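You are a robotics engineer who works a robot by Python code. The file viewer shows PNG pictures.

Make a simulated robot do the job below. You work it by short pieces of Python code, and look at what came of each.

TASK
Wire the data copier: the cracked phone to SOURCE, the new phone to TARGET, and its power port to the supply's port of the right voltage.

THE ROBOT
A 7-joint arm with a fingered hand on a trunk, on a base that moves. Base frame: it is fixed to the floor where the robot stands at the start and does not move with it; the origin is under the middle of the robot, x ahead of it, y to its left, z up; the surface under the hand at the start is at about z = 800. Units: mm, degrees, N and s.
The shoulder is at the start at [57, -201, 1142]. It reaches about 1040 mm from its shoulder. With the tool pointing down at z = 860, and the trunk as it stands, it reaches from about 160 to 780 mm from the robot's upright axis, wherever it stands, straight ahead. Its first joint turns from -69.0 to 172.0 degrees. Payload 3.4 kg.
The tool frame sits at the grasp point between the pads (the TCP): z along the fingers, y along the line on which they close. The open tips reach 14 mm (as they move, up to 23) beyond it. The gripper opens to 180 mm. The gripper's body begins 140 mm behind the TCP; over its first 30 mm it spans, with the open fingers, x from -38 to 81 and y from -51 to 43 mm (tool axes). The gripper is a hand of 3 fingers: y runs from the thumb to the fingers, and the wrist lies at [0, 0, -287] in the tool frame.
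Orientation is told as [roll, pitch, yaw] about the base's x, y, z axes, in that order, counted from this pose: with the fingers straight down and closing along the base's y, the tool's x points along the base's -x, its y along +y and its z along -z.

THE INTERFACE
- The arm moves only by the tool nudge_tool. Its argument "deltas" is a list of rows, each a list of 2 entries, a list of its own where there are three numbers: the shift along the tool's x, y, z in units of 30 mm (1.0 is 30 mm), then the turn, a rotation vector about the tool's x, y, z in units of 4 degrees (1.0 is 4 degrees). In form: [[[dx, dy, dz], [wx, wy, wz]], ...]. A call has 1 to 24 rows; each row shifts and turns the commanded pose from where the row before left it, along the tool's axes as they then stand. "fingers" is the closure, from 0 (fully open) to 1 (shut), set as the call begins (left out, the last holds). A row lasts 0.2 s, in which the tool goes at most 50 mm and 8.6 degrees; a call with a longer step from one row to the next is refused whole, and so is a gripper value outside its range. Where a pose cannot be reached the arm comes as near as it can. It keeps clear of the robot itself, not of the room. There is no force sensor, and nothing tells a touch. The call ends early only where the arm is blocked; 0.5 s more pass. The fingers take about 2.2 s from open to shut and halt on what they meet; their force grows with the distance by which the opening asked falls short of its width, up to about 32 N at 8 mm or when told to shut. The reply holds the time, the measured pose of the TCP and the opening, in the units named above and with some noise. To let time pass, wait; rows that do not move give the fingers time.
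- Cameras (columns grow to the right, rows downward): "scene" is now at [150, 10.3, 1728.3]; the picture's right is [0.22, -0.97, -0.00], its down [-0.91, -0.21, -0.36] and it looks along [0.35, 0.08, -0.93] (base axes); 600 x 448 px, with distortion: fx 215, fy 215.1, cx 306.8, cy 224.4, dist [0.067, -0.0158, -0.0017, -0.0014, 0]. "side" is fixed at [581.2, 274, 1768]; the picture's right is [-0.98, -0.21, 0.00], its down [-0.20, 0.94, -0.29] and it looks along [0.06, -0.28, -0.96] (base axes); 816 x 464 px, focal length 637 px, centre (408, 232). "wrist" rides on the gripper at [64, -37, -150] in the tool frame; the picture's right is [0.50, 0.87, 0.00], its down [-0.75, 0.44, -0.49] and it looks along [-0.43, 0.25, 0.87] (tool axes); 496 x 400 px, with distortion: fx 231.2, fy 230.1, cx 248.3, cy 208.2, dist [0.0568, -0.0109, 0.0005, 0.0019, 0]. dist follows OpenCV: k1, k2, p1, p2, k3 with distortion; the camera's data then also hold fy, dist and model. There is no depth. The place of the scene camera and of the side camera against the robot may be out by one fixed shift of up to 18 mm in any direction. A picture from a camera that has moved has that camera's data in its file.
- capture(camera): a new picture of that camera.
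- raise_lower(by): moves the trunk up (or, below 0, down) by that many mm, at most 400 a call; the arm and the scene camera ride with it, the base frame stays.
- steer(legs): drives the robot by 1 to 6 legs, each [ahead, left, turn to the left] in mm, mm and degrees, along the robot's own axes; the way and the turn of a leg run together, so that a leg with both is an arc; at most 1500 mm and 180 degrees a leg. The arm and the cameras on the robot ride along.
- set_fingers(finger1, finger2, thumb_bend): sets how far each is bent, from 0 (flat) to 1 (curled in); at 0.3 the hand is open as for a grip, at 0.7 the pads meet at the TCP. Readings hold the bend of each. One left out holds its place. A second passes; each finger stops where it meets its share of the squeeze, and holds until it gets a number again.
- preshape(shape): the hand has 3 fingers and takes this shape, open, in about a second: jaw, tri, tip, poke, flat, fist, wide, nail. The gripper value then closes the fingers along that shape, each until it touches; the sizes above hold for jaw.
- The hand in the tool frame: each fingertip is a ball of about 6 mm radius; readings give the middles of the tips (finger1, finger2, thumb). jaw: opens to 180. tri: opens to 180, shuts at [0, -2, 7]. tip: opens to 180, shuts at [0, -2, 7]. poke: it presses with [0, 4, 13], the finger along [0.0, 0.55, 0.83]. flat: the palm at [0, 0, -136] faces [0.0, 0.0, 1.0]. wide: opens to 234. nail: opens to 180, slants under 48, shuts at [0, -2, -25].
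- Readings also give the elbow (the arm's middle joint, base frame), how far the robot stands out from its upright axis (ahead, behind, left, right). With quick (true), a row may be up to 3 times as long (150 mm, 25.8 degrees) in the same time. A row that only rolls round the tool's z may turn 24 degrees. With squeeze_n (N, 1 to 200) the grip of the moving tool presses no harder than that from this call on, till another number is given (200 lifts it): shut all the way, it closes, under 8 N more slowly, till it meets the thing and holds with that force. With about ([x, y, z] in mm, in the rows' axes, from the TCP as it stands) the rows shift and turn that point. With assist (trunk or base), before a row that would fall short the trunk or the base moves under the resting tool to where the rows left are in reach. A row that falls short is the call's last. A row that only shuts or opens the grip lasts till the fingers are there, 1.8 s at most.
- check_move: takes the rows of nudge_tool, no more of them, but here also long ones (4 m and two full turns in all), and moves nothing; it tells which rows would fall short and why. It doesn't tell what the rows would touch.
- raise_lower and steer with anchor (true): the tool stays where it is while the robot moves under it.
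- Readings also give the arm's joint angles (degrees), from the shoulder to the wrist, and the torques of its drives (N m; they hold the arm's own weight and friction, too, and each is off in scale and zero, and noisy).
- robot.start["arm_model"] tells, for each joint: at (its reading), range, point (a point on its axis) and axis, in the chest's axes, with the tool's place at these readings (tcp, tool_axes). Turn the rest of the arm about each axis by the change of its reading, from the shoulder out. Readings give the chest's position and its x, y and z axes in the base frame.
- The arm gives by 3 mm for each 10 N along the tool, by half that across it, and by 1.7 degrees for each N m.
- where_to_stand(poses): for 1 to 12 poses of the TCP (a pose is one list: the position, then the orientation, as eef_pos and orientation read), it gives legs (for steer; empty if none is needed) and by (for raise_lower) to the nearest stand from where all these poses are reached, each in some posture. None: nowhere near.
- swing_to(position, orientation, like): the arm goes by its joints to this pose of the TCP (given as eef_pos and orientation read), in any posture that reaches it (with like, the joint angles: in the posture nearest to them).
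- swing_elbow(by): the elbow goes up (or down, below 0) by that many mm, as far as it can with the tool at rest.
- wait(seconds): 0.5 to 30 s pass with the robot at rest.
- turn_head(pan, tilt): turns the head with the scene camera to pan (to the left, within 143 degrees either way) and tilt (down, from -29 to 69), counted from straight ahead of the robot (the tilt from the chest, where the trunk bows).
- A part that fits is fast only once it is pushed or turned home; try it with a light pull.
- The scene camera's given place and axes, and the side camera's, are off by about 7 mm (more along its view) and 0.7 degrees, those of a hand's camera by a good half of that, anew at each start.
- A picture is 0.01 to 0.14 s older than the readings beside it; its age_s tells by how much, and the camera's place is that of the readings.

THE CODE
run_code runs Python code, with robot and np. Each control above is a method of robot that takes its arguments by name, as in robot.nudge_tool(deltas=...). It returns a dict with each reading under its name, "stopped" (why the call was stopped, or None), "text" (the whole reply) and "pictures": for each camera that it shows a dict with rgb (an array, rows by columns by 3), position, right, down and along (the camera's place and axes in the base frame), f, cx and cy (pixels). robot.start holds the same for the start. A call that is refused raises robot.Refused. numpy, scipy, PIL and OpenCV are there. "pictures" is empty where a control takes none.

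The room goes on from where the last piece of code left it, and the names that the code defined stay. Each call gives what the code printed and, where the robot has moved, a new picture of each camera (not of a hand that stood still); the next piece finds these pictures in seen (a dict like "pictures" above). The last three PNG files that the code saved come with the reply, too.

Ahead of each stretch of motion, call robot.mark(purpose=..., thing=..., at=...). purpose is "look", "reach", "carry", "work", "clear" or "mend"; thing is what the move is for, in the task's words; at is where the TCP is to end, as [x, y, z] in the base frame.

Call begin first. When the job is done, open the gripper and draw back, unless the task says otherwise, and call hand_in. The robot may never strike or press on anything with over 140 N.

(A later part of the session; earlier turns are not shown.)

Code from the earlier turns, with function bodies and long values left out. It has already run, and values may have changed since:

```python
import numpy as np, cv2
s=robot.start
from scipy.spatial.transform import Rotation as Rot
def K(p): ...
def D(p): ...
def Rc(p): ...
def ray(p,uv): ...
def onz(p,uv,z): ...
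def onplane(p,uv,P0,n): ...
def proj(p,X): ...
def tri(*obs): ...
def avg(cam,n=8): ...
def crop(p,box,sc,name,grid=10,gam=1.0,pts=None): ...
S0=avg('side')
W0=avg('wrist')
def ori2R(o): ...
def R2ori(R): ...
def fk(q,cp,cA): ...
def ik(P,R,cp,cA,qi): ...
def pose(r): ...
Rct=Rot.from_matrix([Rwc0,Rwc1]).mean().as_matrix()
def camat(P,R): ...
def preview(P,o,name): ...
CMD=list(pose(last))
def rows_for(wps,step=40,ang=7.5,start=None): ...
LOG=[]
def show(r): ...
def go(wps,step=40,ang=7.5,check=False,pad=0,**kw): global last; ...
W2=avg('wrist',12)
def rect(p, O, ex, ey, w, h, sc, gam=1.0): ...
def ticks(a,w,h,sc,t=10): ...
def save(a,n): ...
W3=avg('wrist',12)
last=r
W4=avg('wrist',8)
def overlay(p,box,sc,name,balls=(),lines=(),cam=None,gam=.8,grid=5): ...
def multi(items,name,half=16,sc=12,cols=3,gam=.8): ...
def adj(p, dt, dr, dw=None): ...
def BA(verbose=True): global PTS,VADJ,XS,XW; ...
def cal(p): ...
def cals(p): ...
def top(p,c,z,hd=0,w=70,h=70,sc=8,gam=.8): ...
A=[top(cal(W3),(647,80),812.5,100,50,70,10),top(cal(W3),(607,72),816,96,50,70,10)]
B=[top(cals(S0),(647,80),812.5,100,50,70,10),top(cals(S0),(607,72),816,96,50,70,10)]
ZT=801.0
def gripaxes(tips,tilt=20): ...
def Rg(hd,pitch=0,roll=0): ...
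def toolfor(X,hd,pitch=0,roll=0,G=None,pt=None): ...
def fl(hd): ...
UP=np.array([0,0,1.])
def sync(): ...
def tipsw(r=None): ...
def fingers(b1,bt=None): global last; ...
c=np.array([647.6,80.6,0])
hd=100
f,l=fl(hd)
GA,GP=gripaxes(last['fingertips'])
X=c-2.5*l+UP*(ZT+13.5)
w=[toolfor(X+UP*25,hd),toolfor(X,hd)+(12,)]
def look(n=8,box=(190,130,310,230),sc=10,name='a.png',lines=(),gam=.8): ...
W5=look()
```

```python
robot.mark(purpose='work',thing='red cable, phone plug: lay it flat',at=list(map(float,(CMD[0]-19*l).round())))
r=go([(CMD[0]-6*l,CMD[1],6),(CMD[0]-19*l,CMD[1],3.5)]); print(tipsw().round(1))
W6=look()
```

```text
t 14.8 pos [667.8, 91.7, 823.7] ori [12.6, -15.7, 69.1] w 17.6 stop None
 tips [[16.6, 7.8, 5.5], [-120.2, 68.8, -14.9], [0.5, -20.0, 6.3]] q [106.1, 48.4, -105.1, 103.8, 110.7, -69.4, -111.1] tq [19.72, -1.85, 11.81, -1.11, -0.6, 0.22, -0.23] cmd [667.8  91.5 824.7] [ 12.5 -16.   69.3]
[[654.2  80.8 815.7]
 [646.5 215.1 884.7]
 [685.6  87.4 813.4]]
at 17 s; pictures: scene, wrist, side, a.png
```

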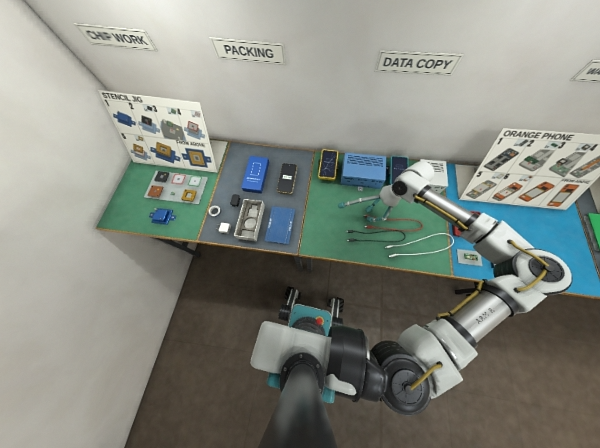

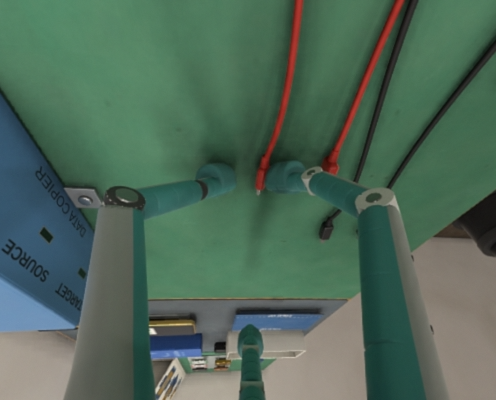

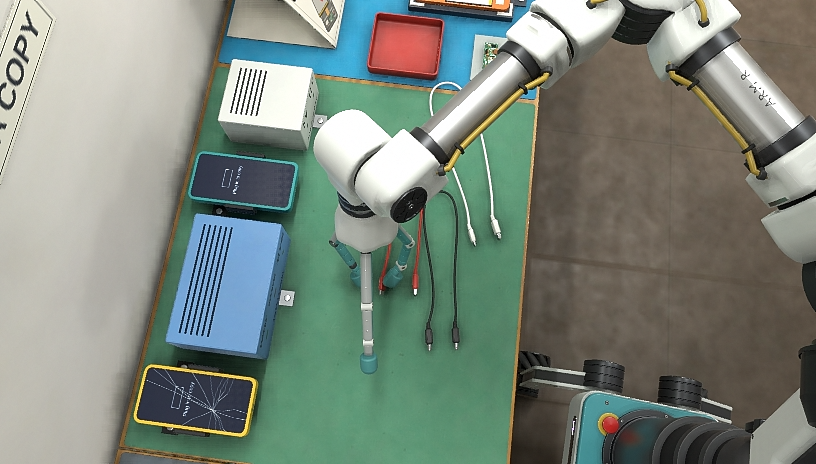

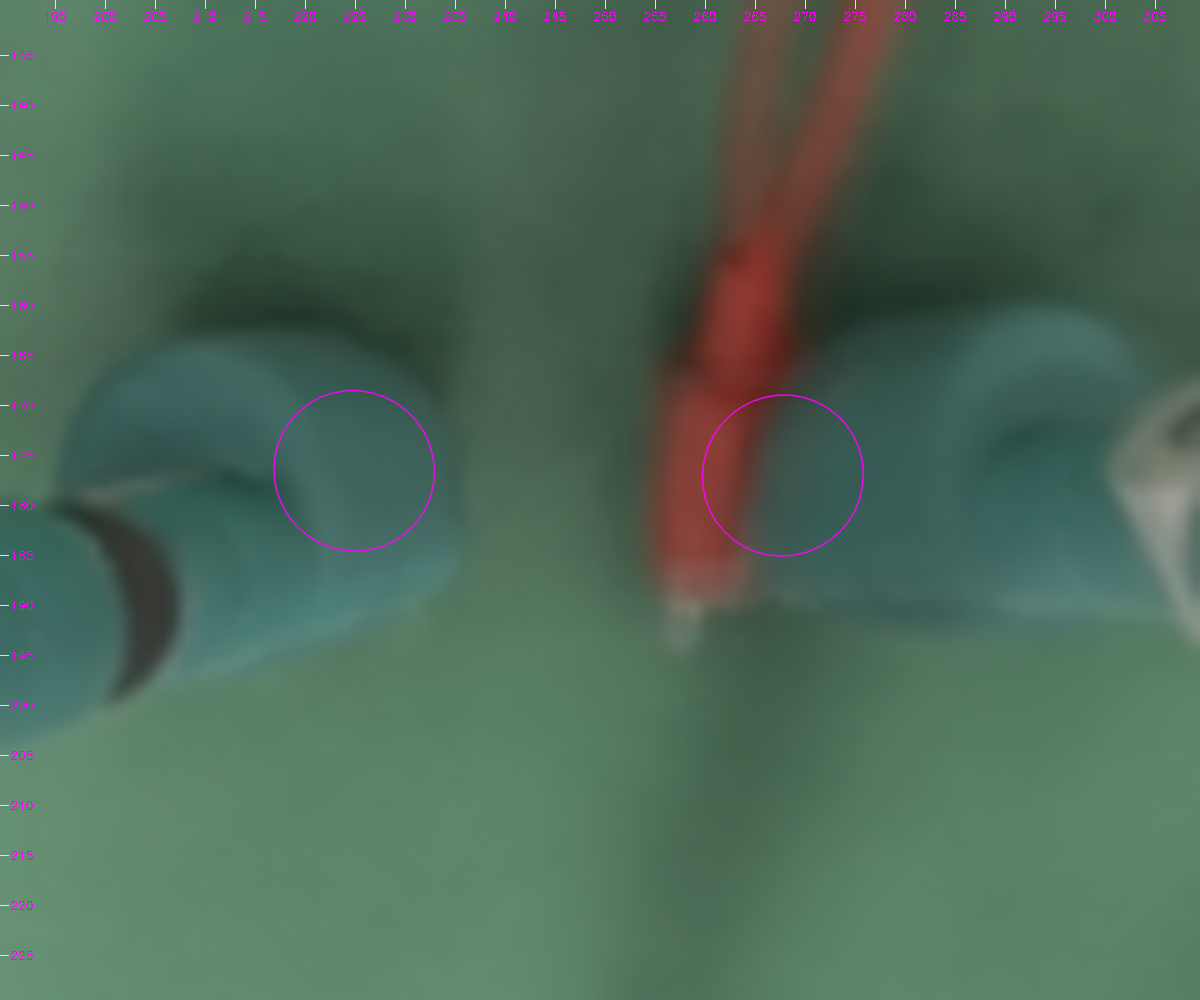

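```python
W6=look(); S6=avg('side',4); crop(S6,(345,240,435,320),12,'b.png')
print(W6['position'],W5['position'], camat(*pose(last))['position'])
```

```text
[694.8 -25.  940.3] [677.2 -29.3 940.7] [697.65397554 -27.07878848 939.16344561]
at 17 s; pictures: a.png, b.png
```

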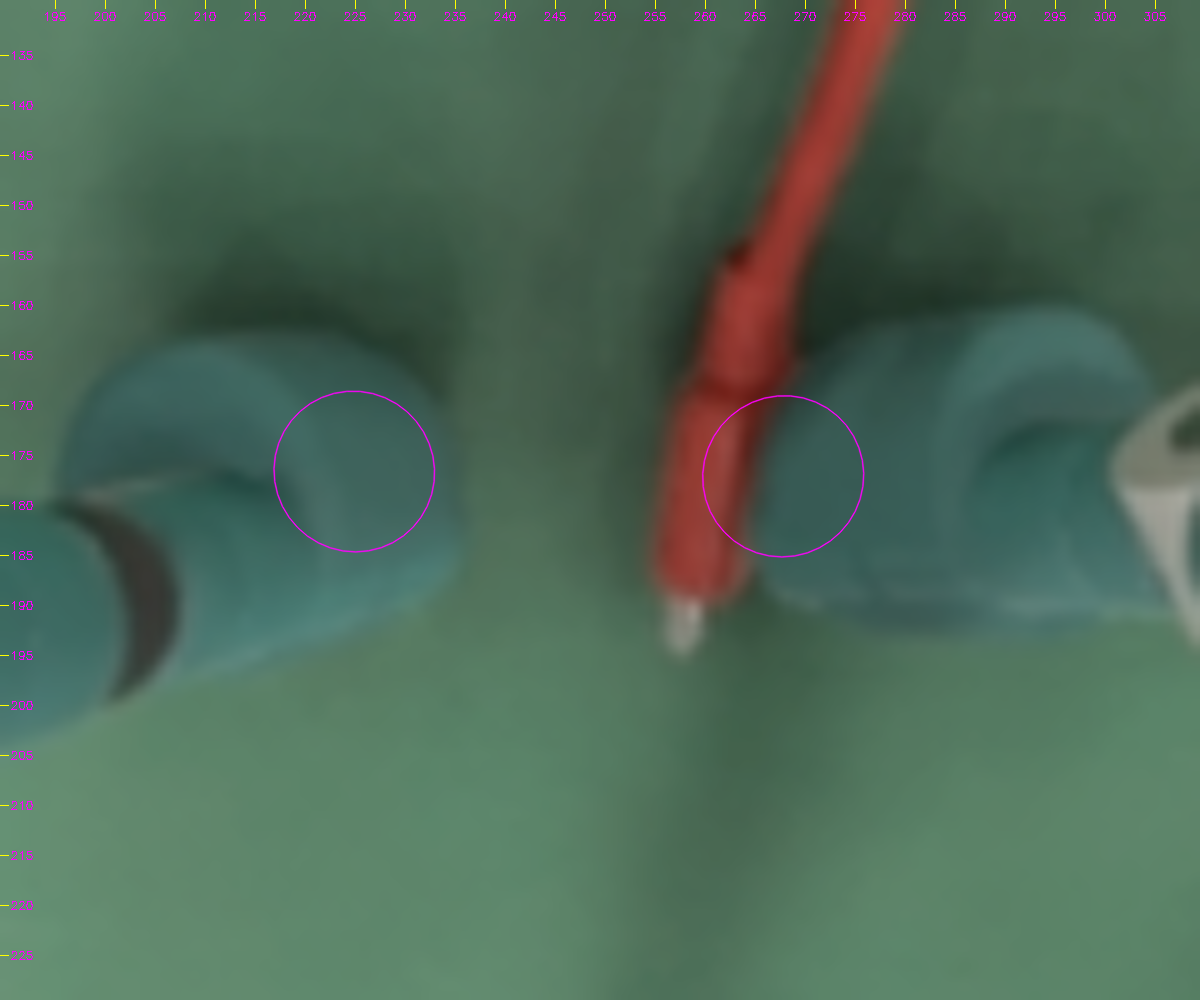

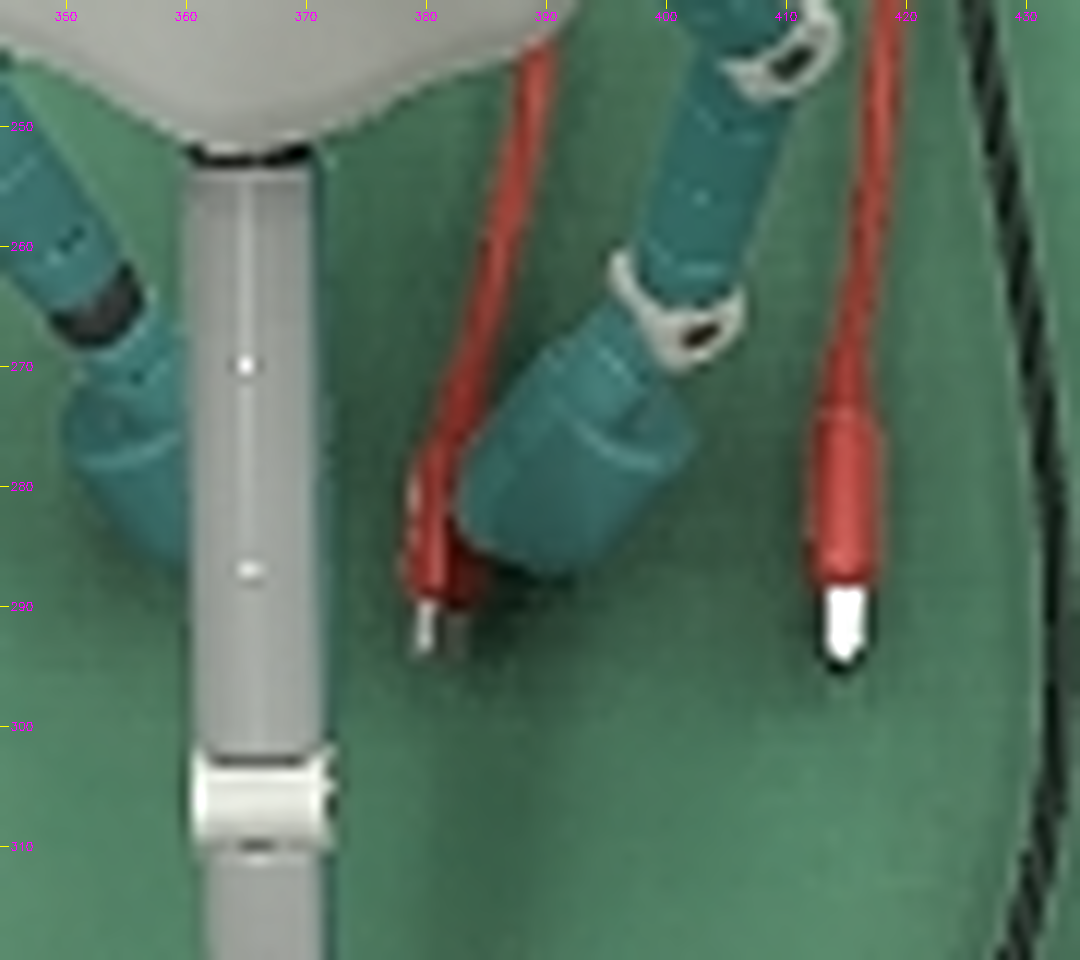

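```python
for nm,p,r in(('W0',W0,s),('W2',W2,LOG[0]),('W3',W3,LOG[1]),('W5',W5,LOG[3]),('W6',W6,LOG[4])):
    P,R=pose(r); print(nm,(R.T@(p['position']-P)).round(2),np.degrees(Rot.from_matrix(Rc(p)@R@Rct.T).as_rotvec()).round(2), r['eef_pos'], (fk(np.array(r['joint angles']),r['chest position'],r['chest axes'])[0]-P).round(1))
for i in range(3):
    p=robot.capture(camera='wrist')['pictures']['wrist']; print(p['position'],p['along'],p['age_s'])
print(seen['wrist']['position'])
crop(W6,(240,145,290,205),20,'a.png',grid=5,gam=.6)
crop(S6,(370,268,398,300),30,'b.png',grid=2,gam=.6)
```

```text
W0 [  65.79  -38.05 -149.75] [-0.05  0.02  0.04] [523.8, 15.8, 1152.7] [-4.6  2.6  2. ]
W2 [  64.96  -36.87 -150.73] [-0.08  0.07 -0.06] [763.9, 202.6, 916.3] [-4.3  3.   4.4]
W3 [  65.61  -36.54 -149.65] [ 0.    0.   -0.13] [603.4, 58.3, 851.6] [-4.1  2.6  2.8]
W5 [  65.33  -36.17 -151.44] [ 0.   -0.03 -0.12] [649.3, 89.2, 823.7] [-3.3  1.9  4.6]
W6 [  64.13  -34.89 -150.38] [ 0.04 -0.08 -0.08] [667.8, 91.7, 823.7] [-4.3  1.6  3.2]
[694.8 -25.  940.3] [-0.1806  0.7382 -0.65  ] 0.076
[694.8 -25.  940.3] [-0.1806  0.7382 -0.65  ] 0.076
[694.8 -25.  940.3] [-0.1806  0.7382 -0.65  ] 0.076
[694.8 -25.  940.3]
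at 17 s; pictures: a.png, b.png
```

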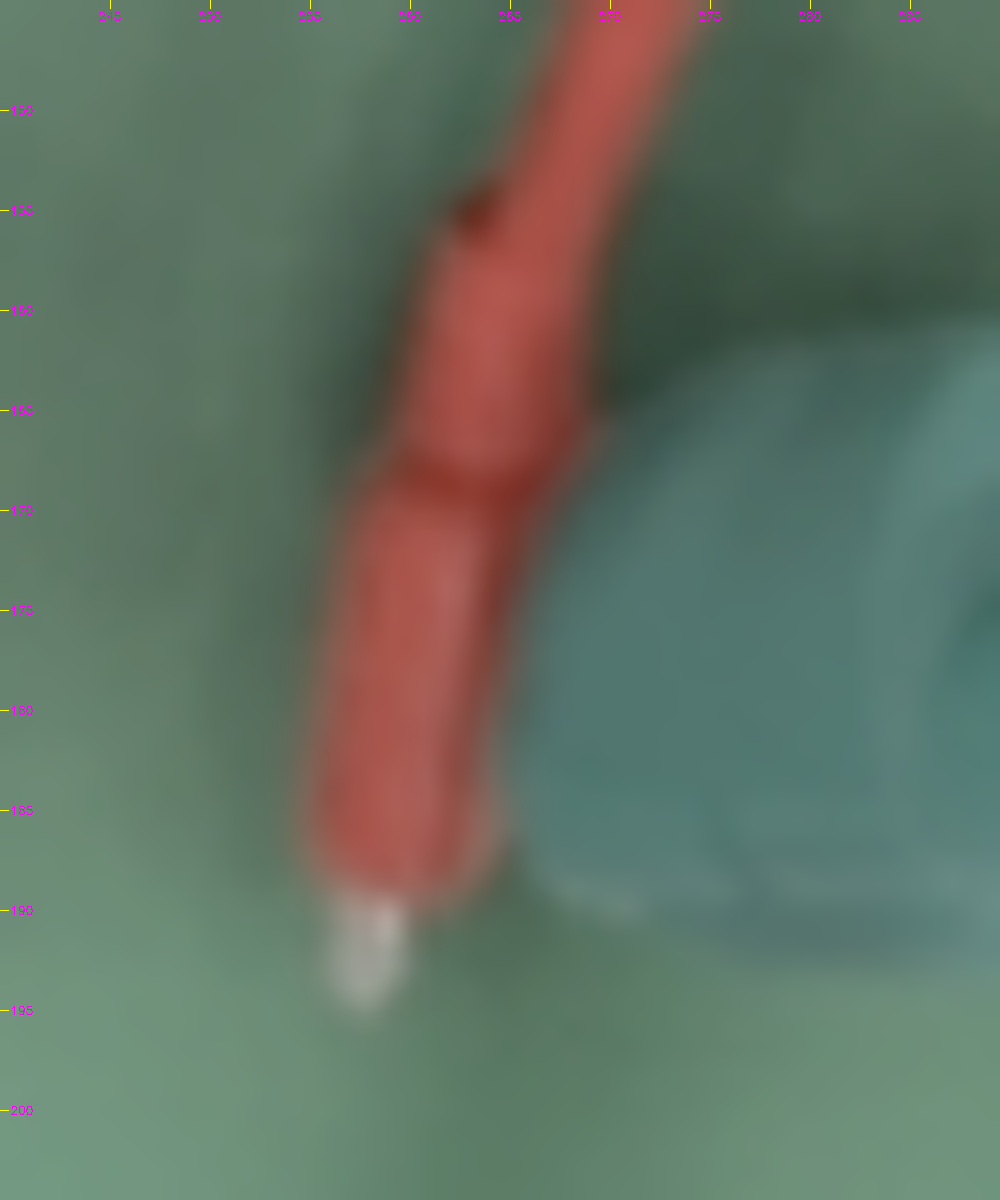

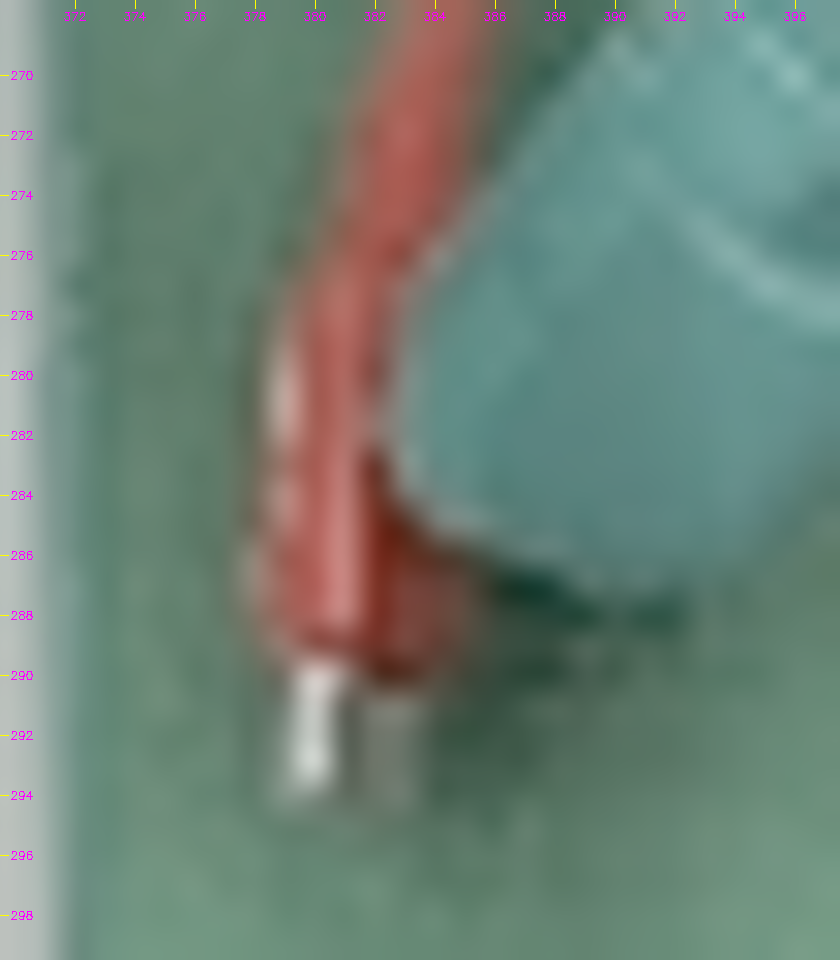

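```python
r=robot.wait(seconds=0.5); last=r; show(r); print(r['bend'])
W7=look(n=4)
a=np.hstack([cv2.resize(p['rgb'][0:260,200:400],None,fx=3,fy=3,interpolation=cv2.INTER_CUBIC) for p in (W5,W7)]); save(a,'b.png')
print(W3['position'],W4['position'],W6['position'],W7['position'])
```

```text
t 17.9 pos [667.8, 91.5, 823.8] ori [12.5, -15.7, 69.1] w 18.4 stop None
 tips [[17.2, 9.8, 7.3], [-120.2, 68.8, -14.9], [0.5, -20.0, 6.3]] q [106.1, 48.5, -105.1, 103.8, 110.6, -69.4, -111.1] tq [20.0, -1.82, 12.0, -1.16, -0.52, 0.17, -0.26] cmd [667.8  91.5 824.7] [ 12.5 -16.   69.3]
[0.64, 0.0, 0.64]
[ 631.7  -12.  1000.9] [ 631.8  -11.8 1001. ] [694.8 -25.  940.3] [694.8 -25.  940.3]
at 18 s; pictures: scene, wrist, side, a.png, b.png
```

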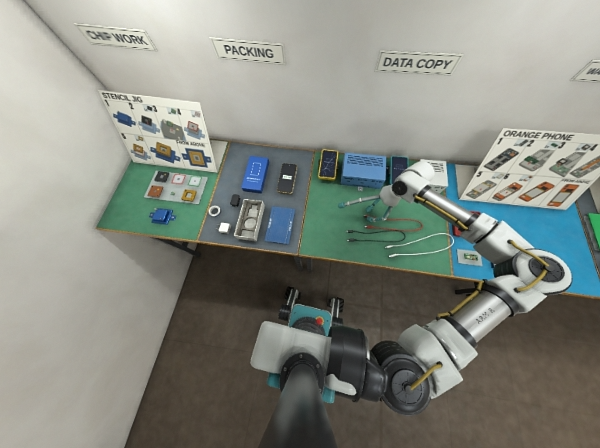

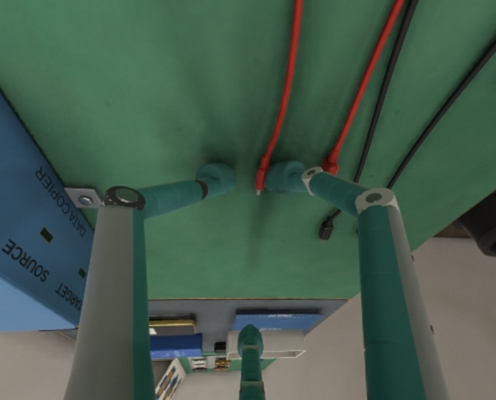

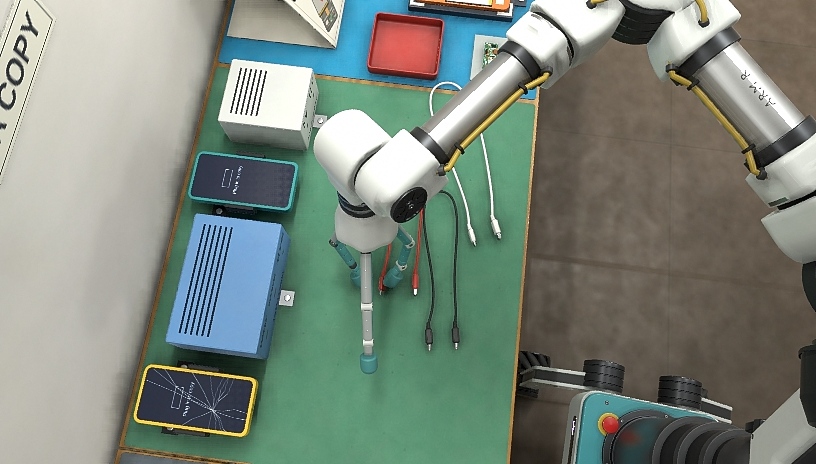

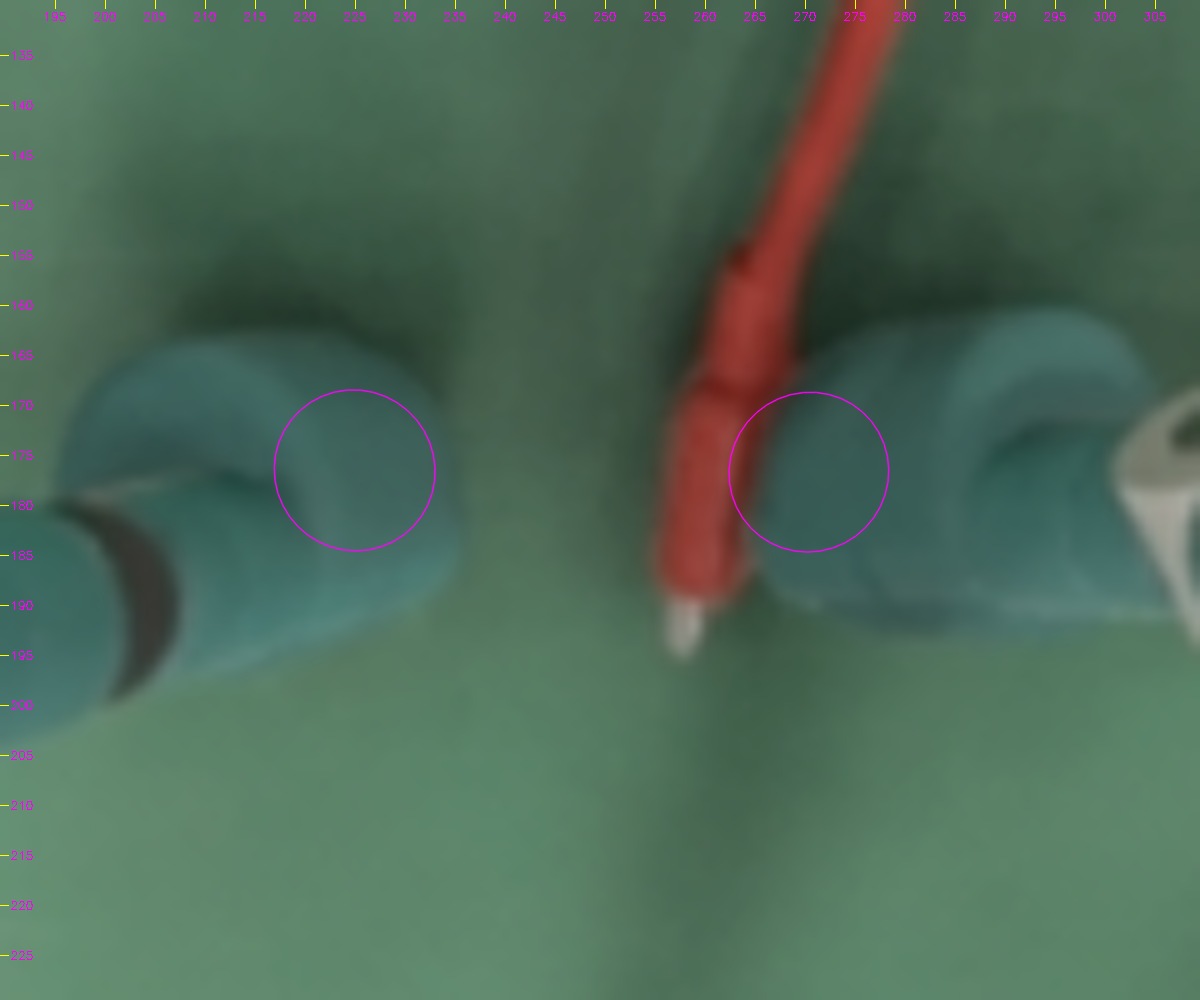

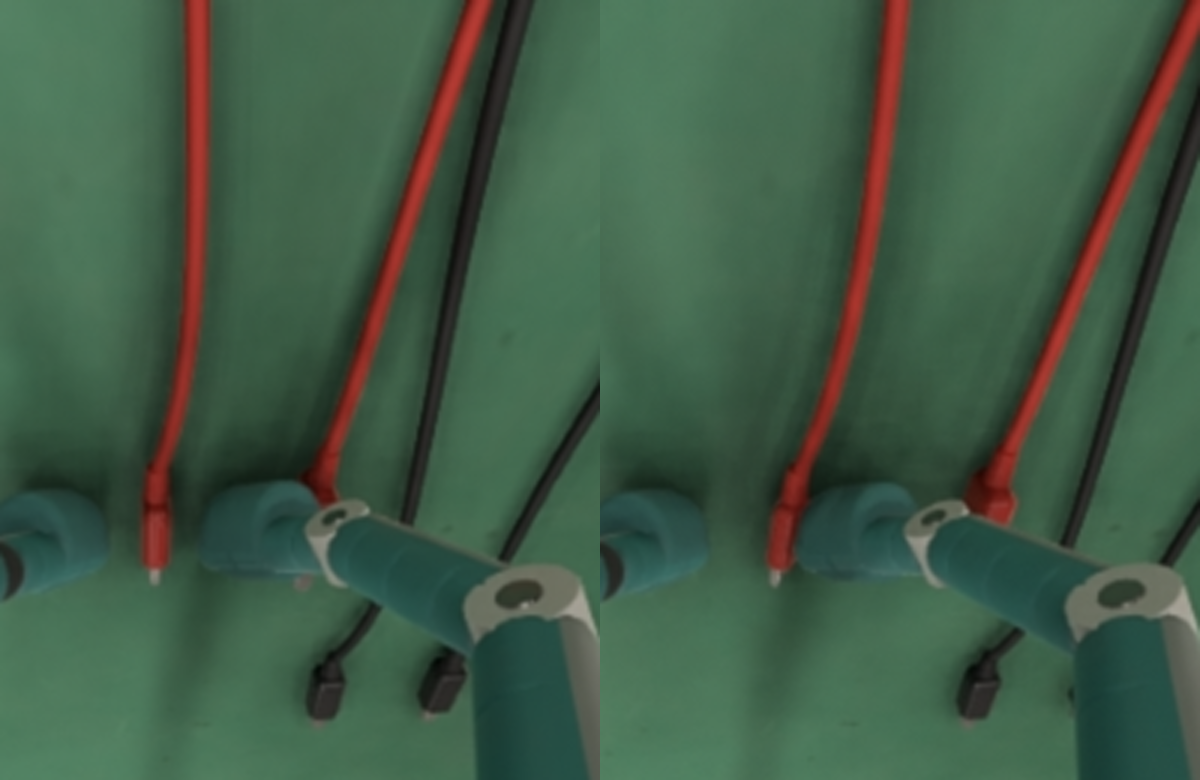

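```python
robot.mark(purpose='mend',thing='red cable, phone plug: lay it flat',at=list(map(float,(CMD[0]+6*l+14*UP).round())))
r=go([(CMD[0]+8*l+14*UP,CMD[1],10)])
r=robot.set_fingers(finger1=.62,finger2=.72,thumb_bend=.62); last=r; LOG.append(r); show(r); print(tipsw().round(1))
print(((np.array(r['fingertips'])-GP)@GA).round(1))
def wcam(p,r=None):
    q=camat(*pose(r or last)); q['rgb']=p['rgb']; q['f32']=p['f32']; return q
def look(n=6,box=(190,130,310,230),sc=10,name='a.png',lines=(),gam=.8,balls=True):
    p=wcam(avg('wrist',n)); q=cal(p); overlay(q,box,sc,name,[(t,6) for t in tipsw()] if balls else [],lines,gam=gam); return p
W8=look(); S8=avg('side',4); crop(S8,(345,240,435,320),12,'b.png')
```

```text
t 18.9 pos [660.0, 90.1, 838.1] ori [12.5, -15.7, 69.1] w 18.4 stop None
 tips [[17.2, 9.8, 7.3], [-120.2, 68.8, -14.9], [0.5, -20.0, 6.3]] q [107.2, 49.5, -104.4, 105.6, 111.1, -70.5, -110.1] tq [20.14, -2.01, 12.26, -1.29, -0.41, 0.07, -0.25] cmd [659.9  90.1 838.7] [ 12.5 -16.   69.3]
t 20.3 pos [660.1, 90.1, 838.4] ori [12.5, -15.7, 69.1] w 27.3 stop None
 tips [[20.8, 12.4, 7.0], [-27.7, 15.6, 13.8], [0.2, -25.0, 6.5]] q [107.2, 49.5, -104.4, 105.5, 111.1, -70.6, -110.1] tq [19.47, -2.71, 11.95, -1.27, -0.51, 0.18, -0.28] cmd [659.9  90.1 838.7] [ 12.5 -16.   69.3]
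[[640.6  77.3 828.8]
 [653.6 124.1 836.2]
 [682.7  84.7 827. ]]
[[ -2.1  21.1   0.5]
 [ 41.8   0.4   8.1]
 [ -1.9 -21.6  -1.1]]
at 20 s; pictures: scene, wrist, side, a.png, b.png
```

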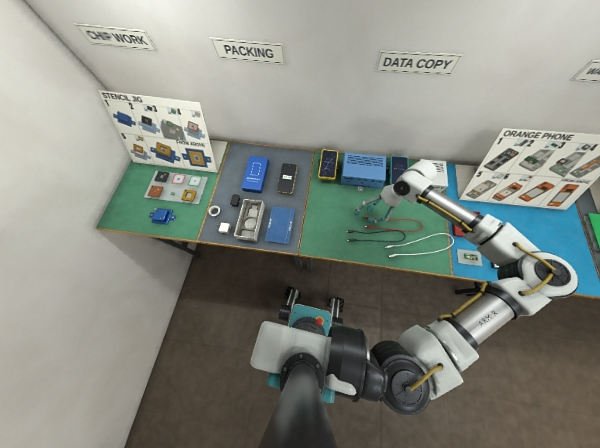

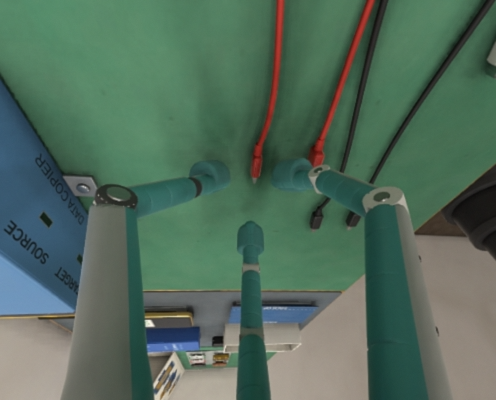

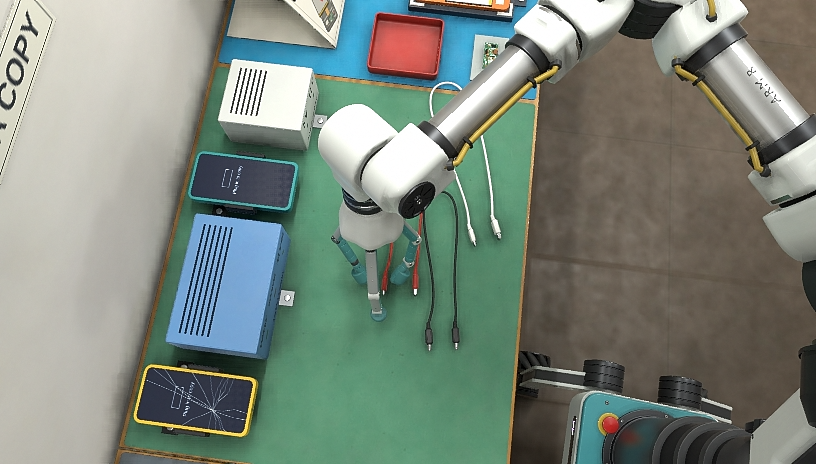

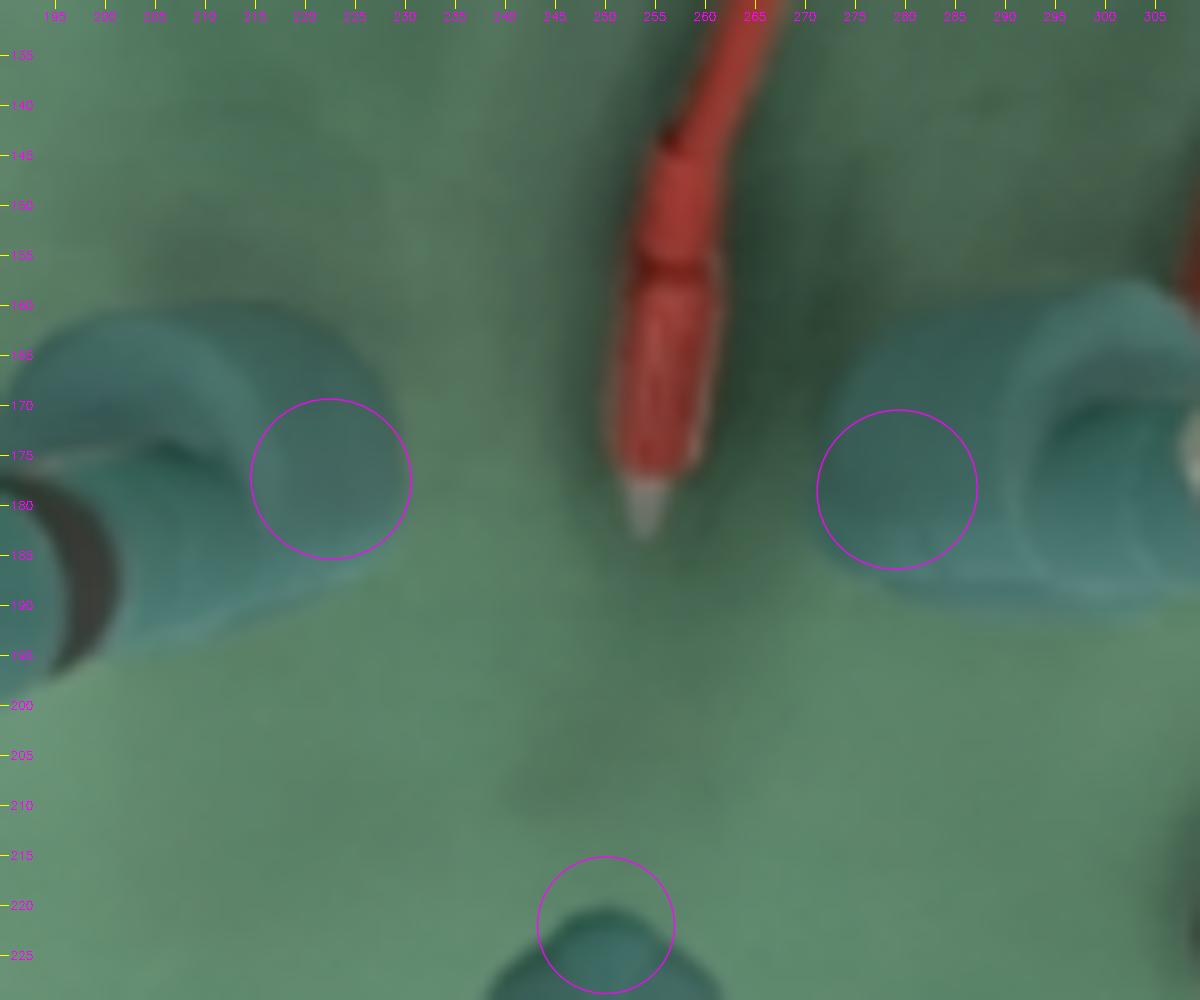

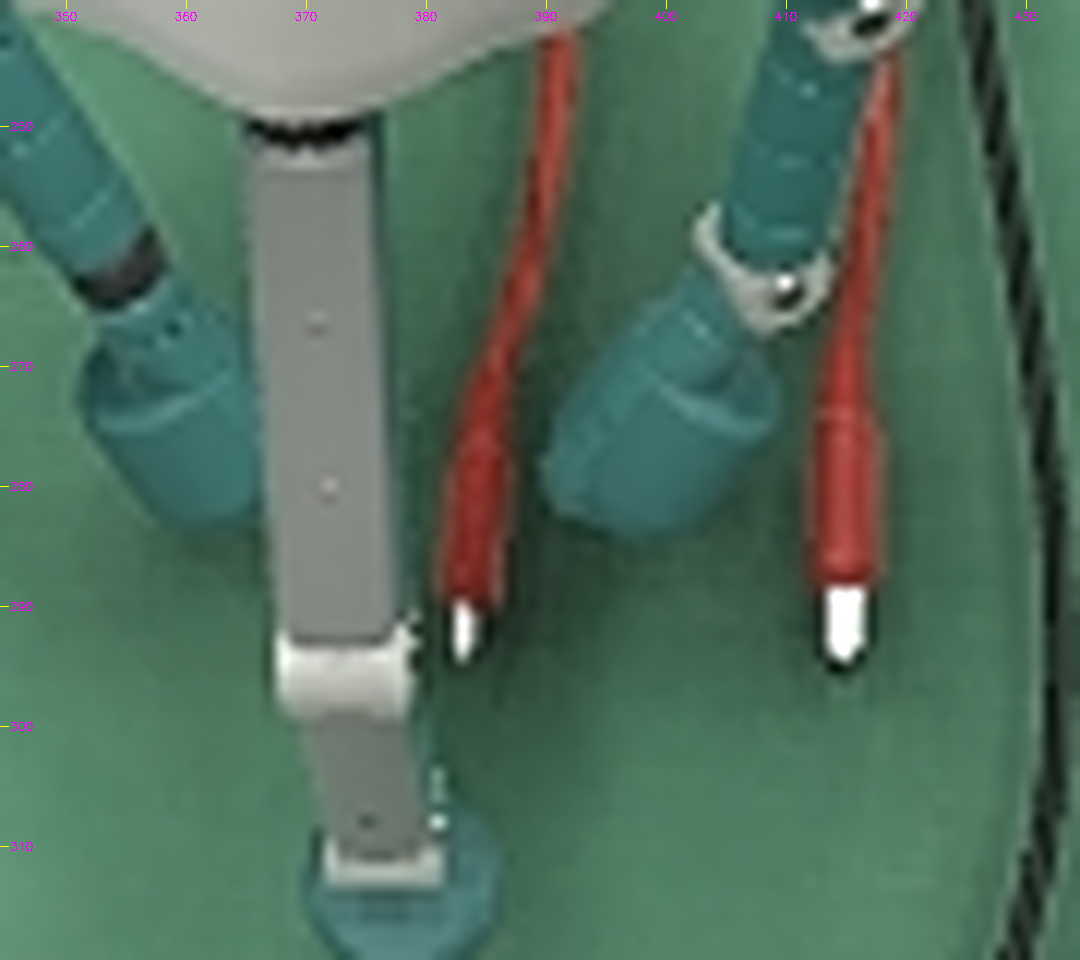

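```python
print(last['bend'])
r=robot.set_fingers(finger2=.72); last=r; LOG.append(r); show(r); print(r['bend'],tipsw().round(1))
print(((np.array(r['fingertips'])-GP)@GA).round(1))
W9=look(); S9=avg('side',4); crop(S9,(345,240,435,320),12,'b.png')
```

```text
[0.62, 0.58, 0.62]
t 21.2 pos [660.1, 90.1, 838.4] ori [12.5, -15.7, 69.1] w 27.3 stop None
 tips [[20.8, 12.4, 7.0], [0.0, -0.3, 4.4], [0.2, -25.0, 6.5]] q [107.2, 49.5, -104.4, 105.5, 111.1, -70.6, -110.1] tq [19.69, -2.34, 11.99, -1.23, -0.52, 0.17, -0.23] cmd [659.9  90.1 838.7] [ 12.5 -16.   69.3]
[0.62, 0.72, 0.62] [[640.6  77.3 828.8]
 [659.9  91.4 834.2]
 [682.7  84.7 827. ]]
[[ -2.1  21.1   0.5]
 [  8.6  -0.3   6. ]
 [ -1.9 -21.6  -1.1]]
at 21 s; pictures: scene, wrist, side, a.png, b.png
```

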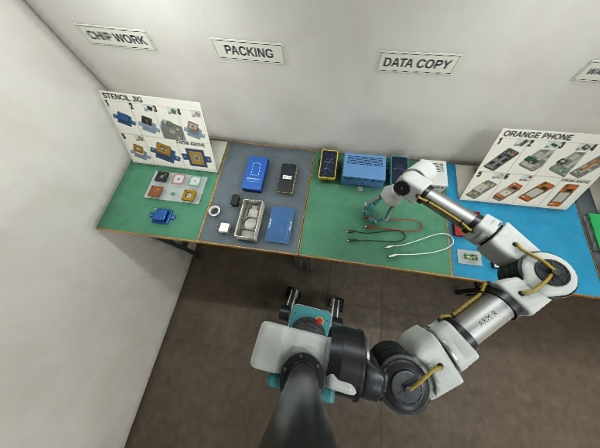

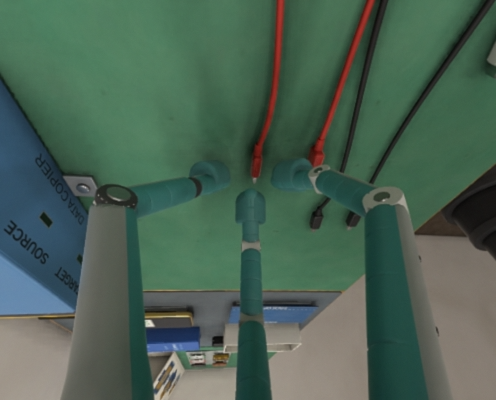

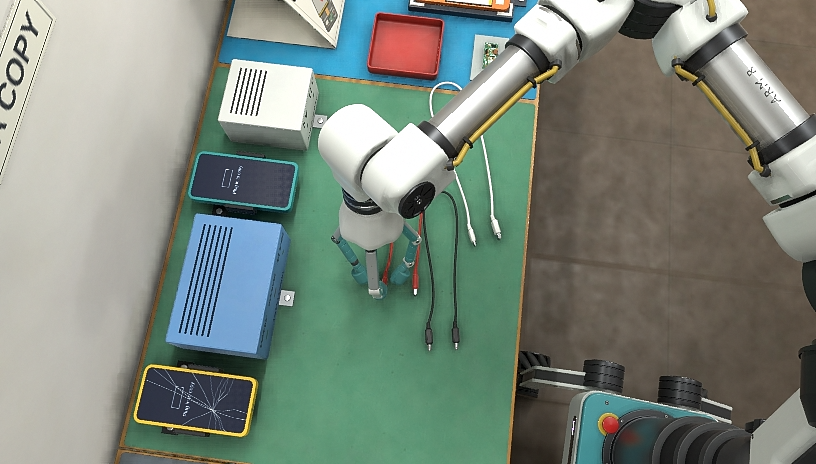

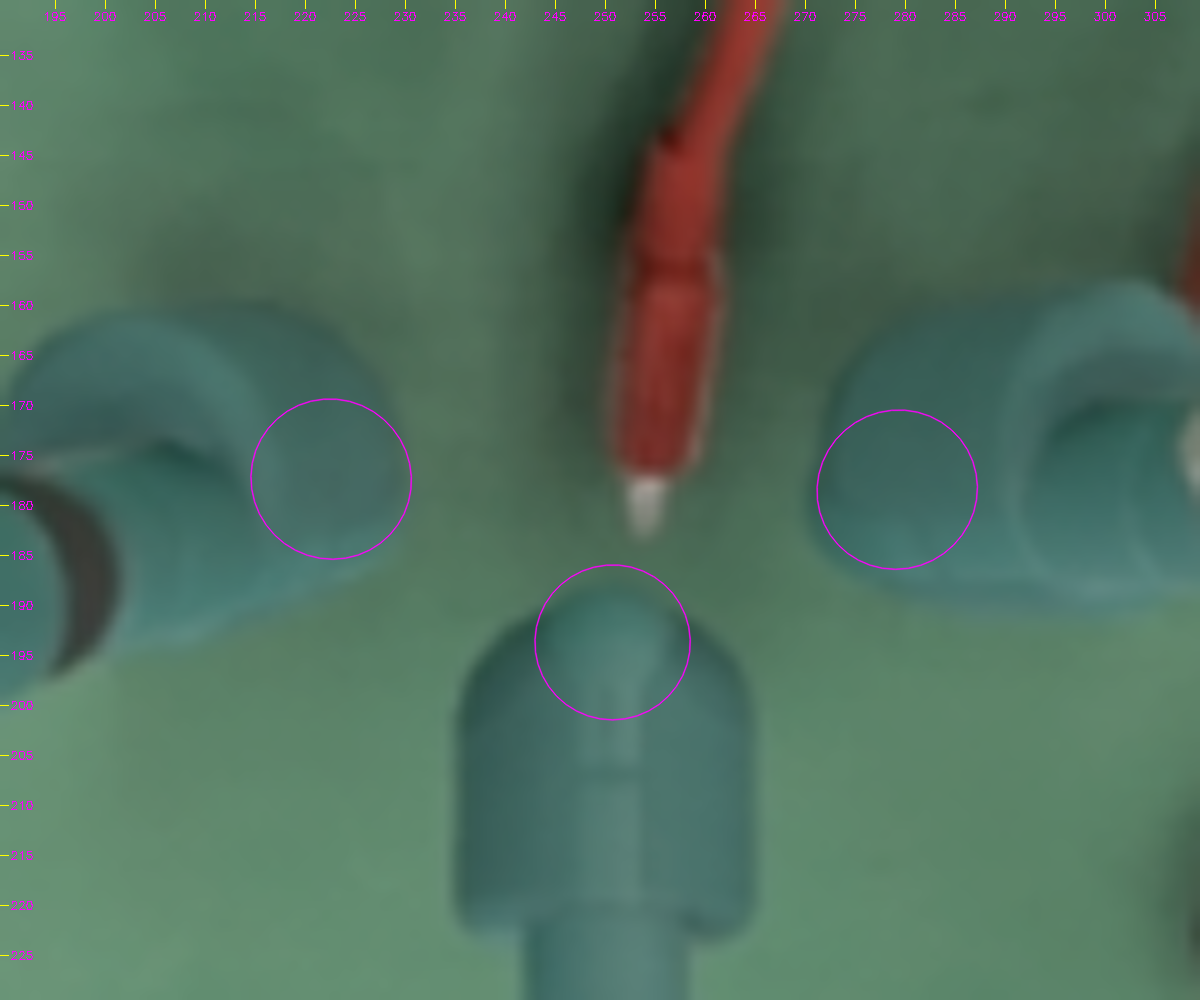

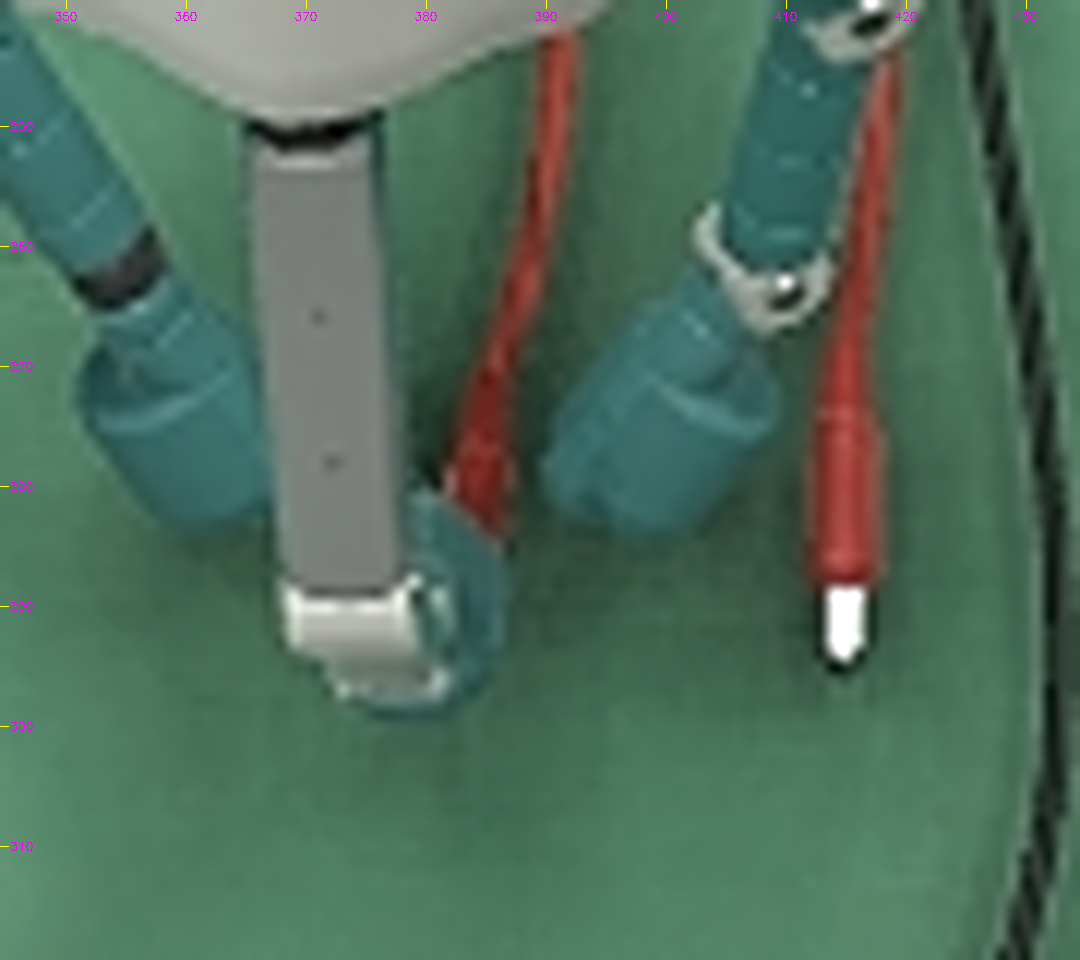

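```python
crop(W5,(0,175,100,290),9,'a.png',grid=5); crop(W9,(20,160,110,290),8,'b.png',grid=5)
multi([(W5,(309,233),'W5 b1'),(W5,(346,231),'W5 b2'),(W9,(315,222),'W9 b1'),(W7,(326,233),'W7 b1'),(W5,(300,193),'W5 rL'),(W5,(251,190),'W5 rS')],'c.png',gam=.6)
```

```text
at 21 s; pictures: a.png, b.png, c.png
```

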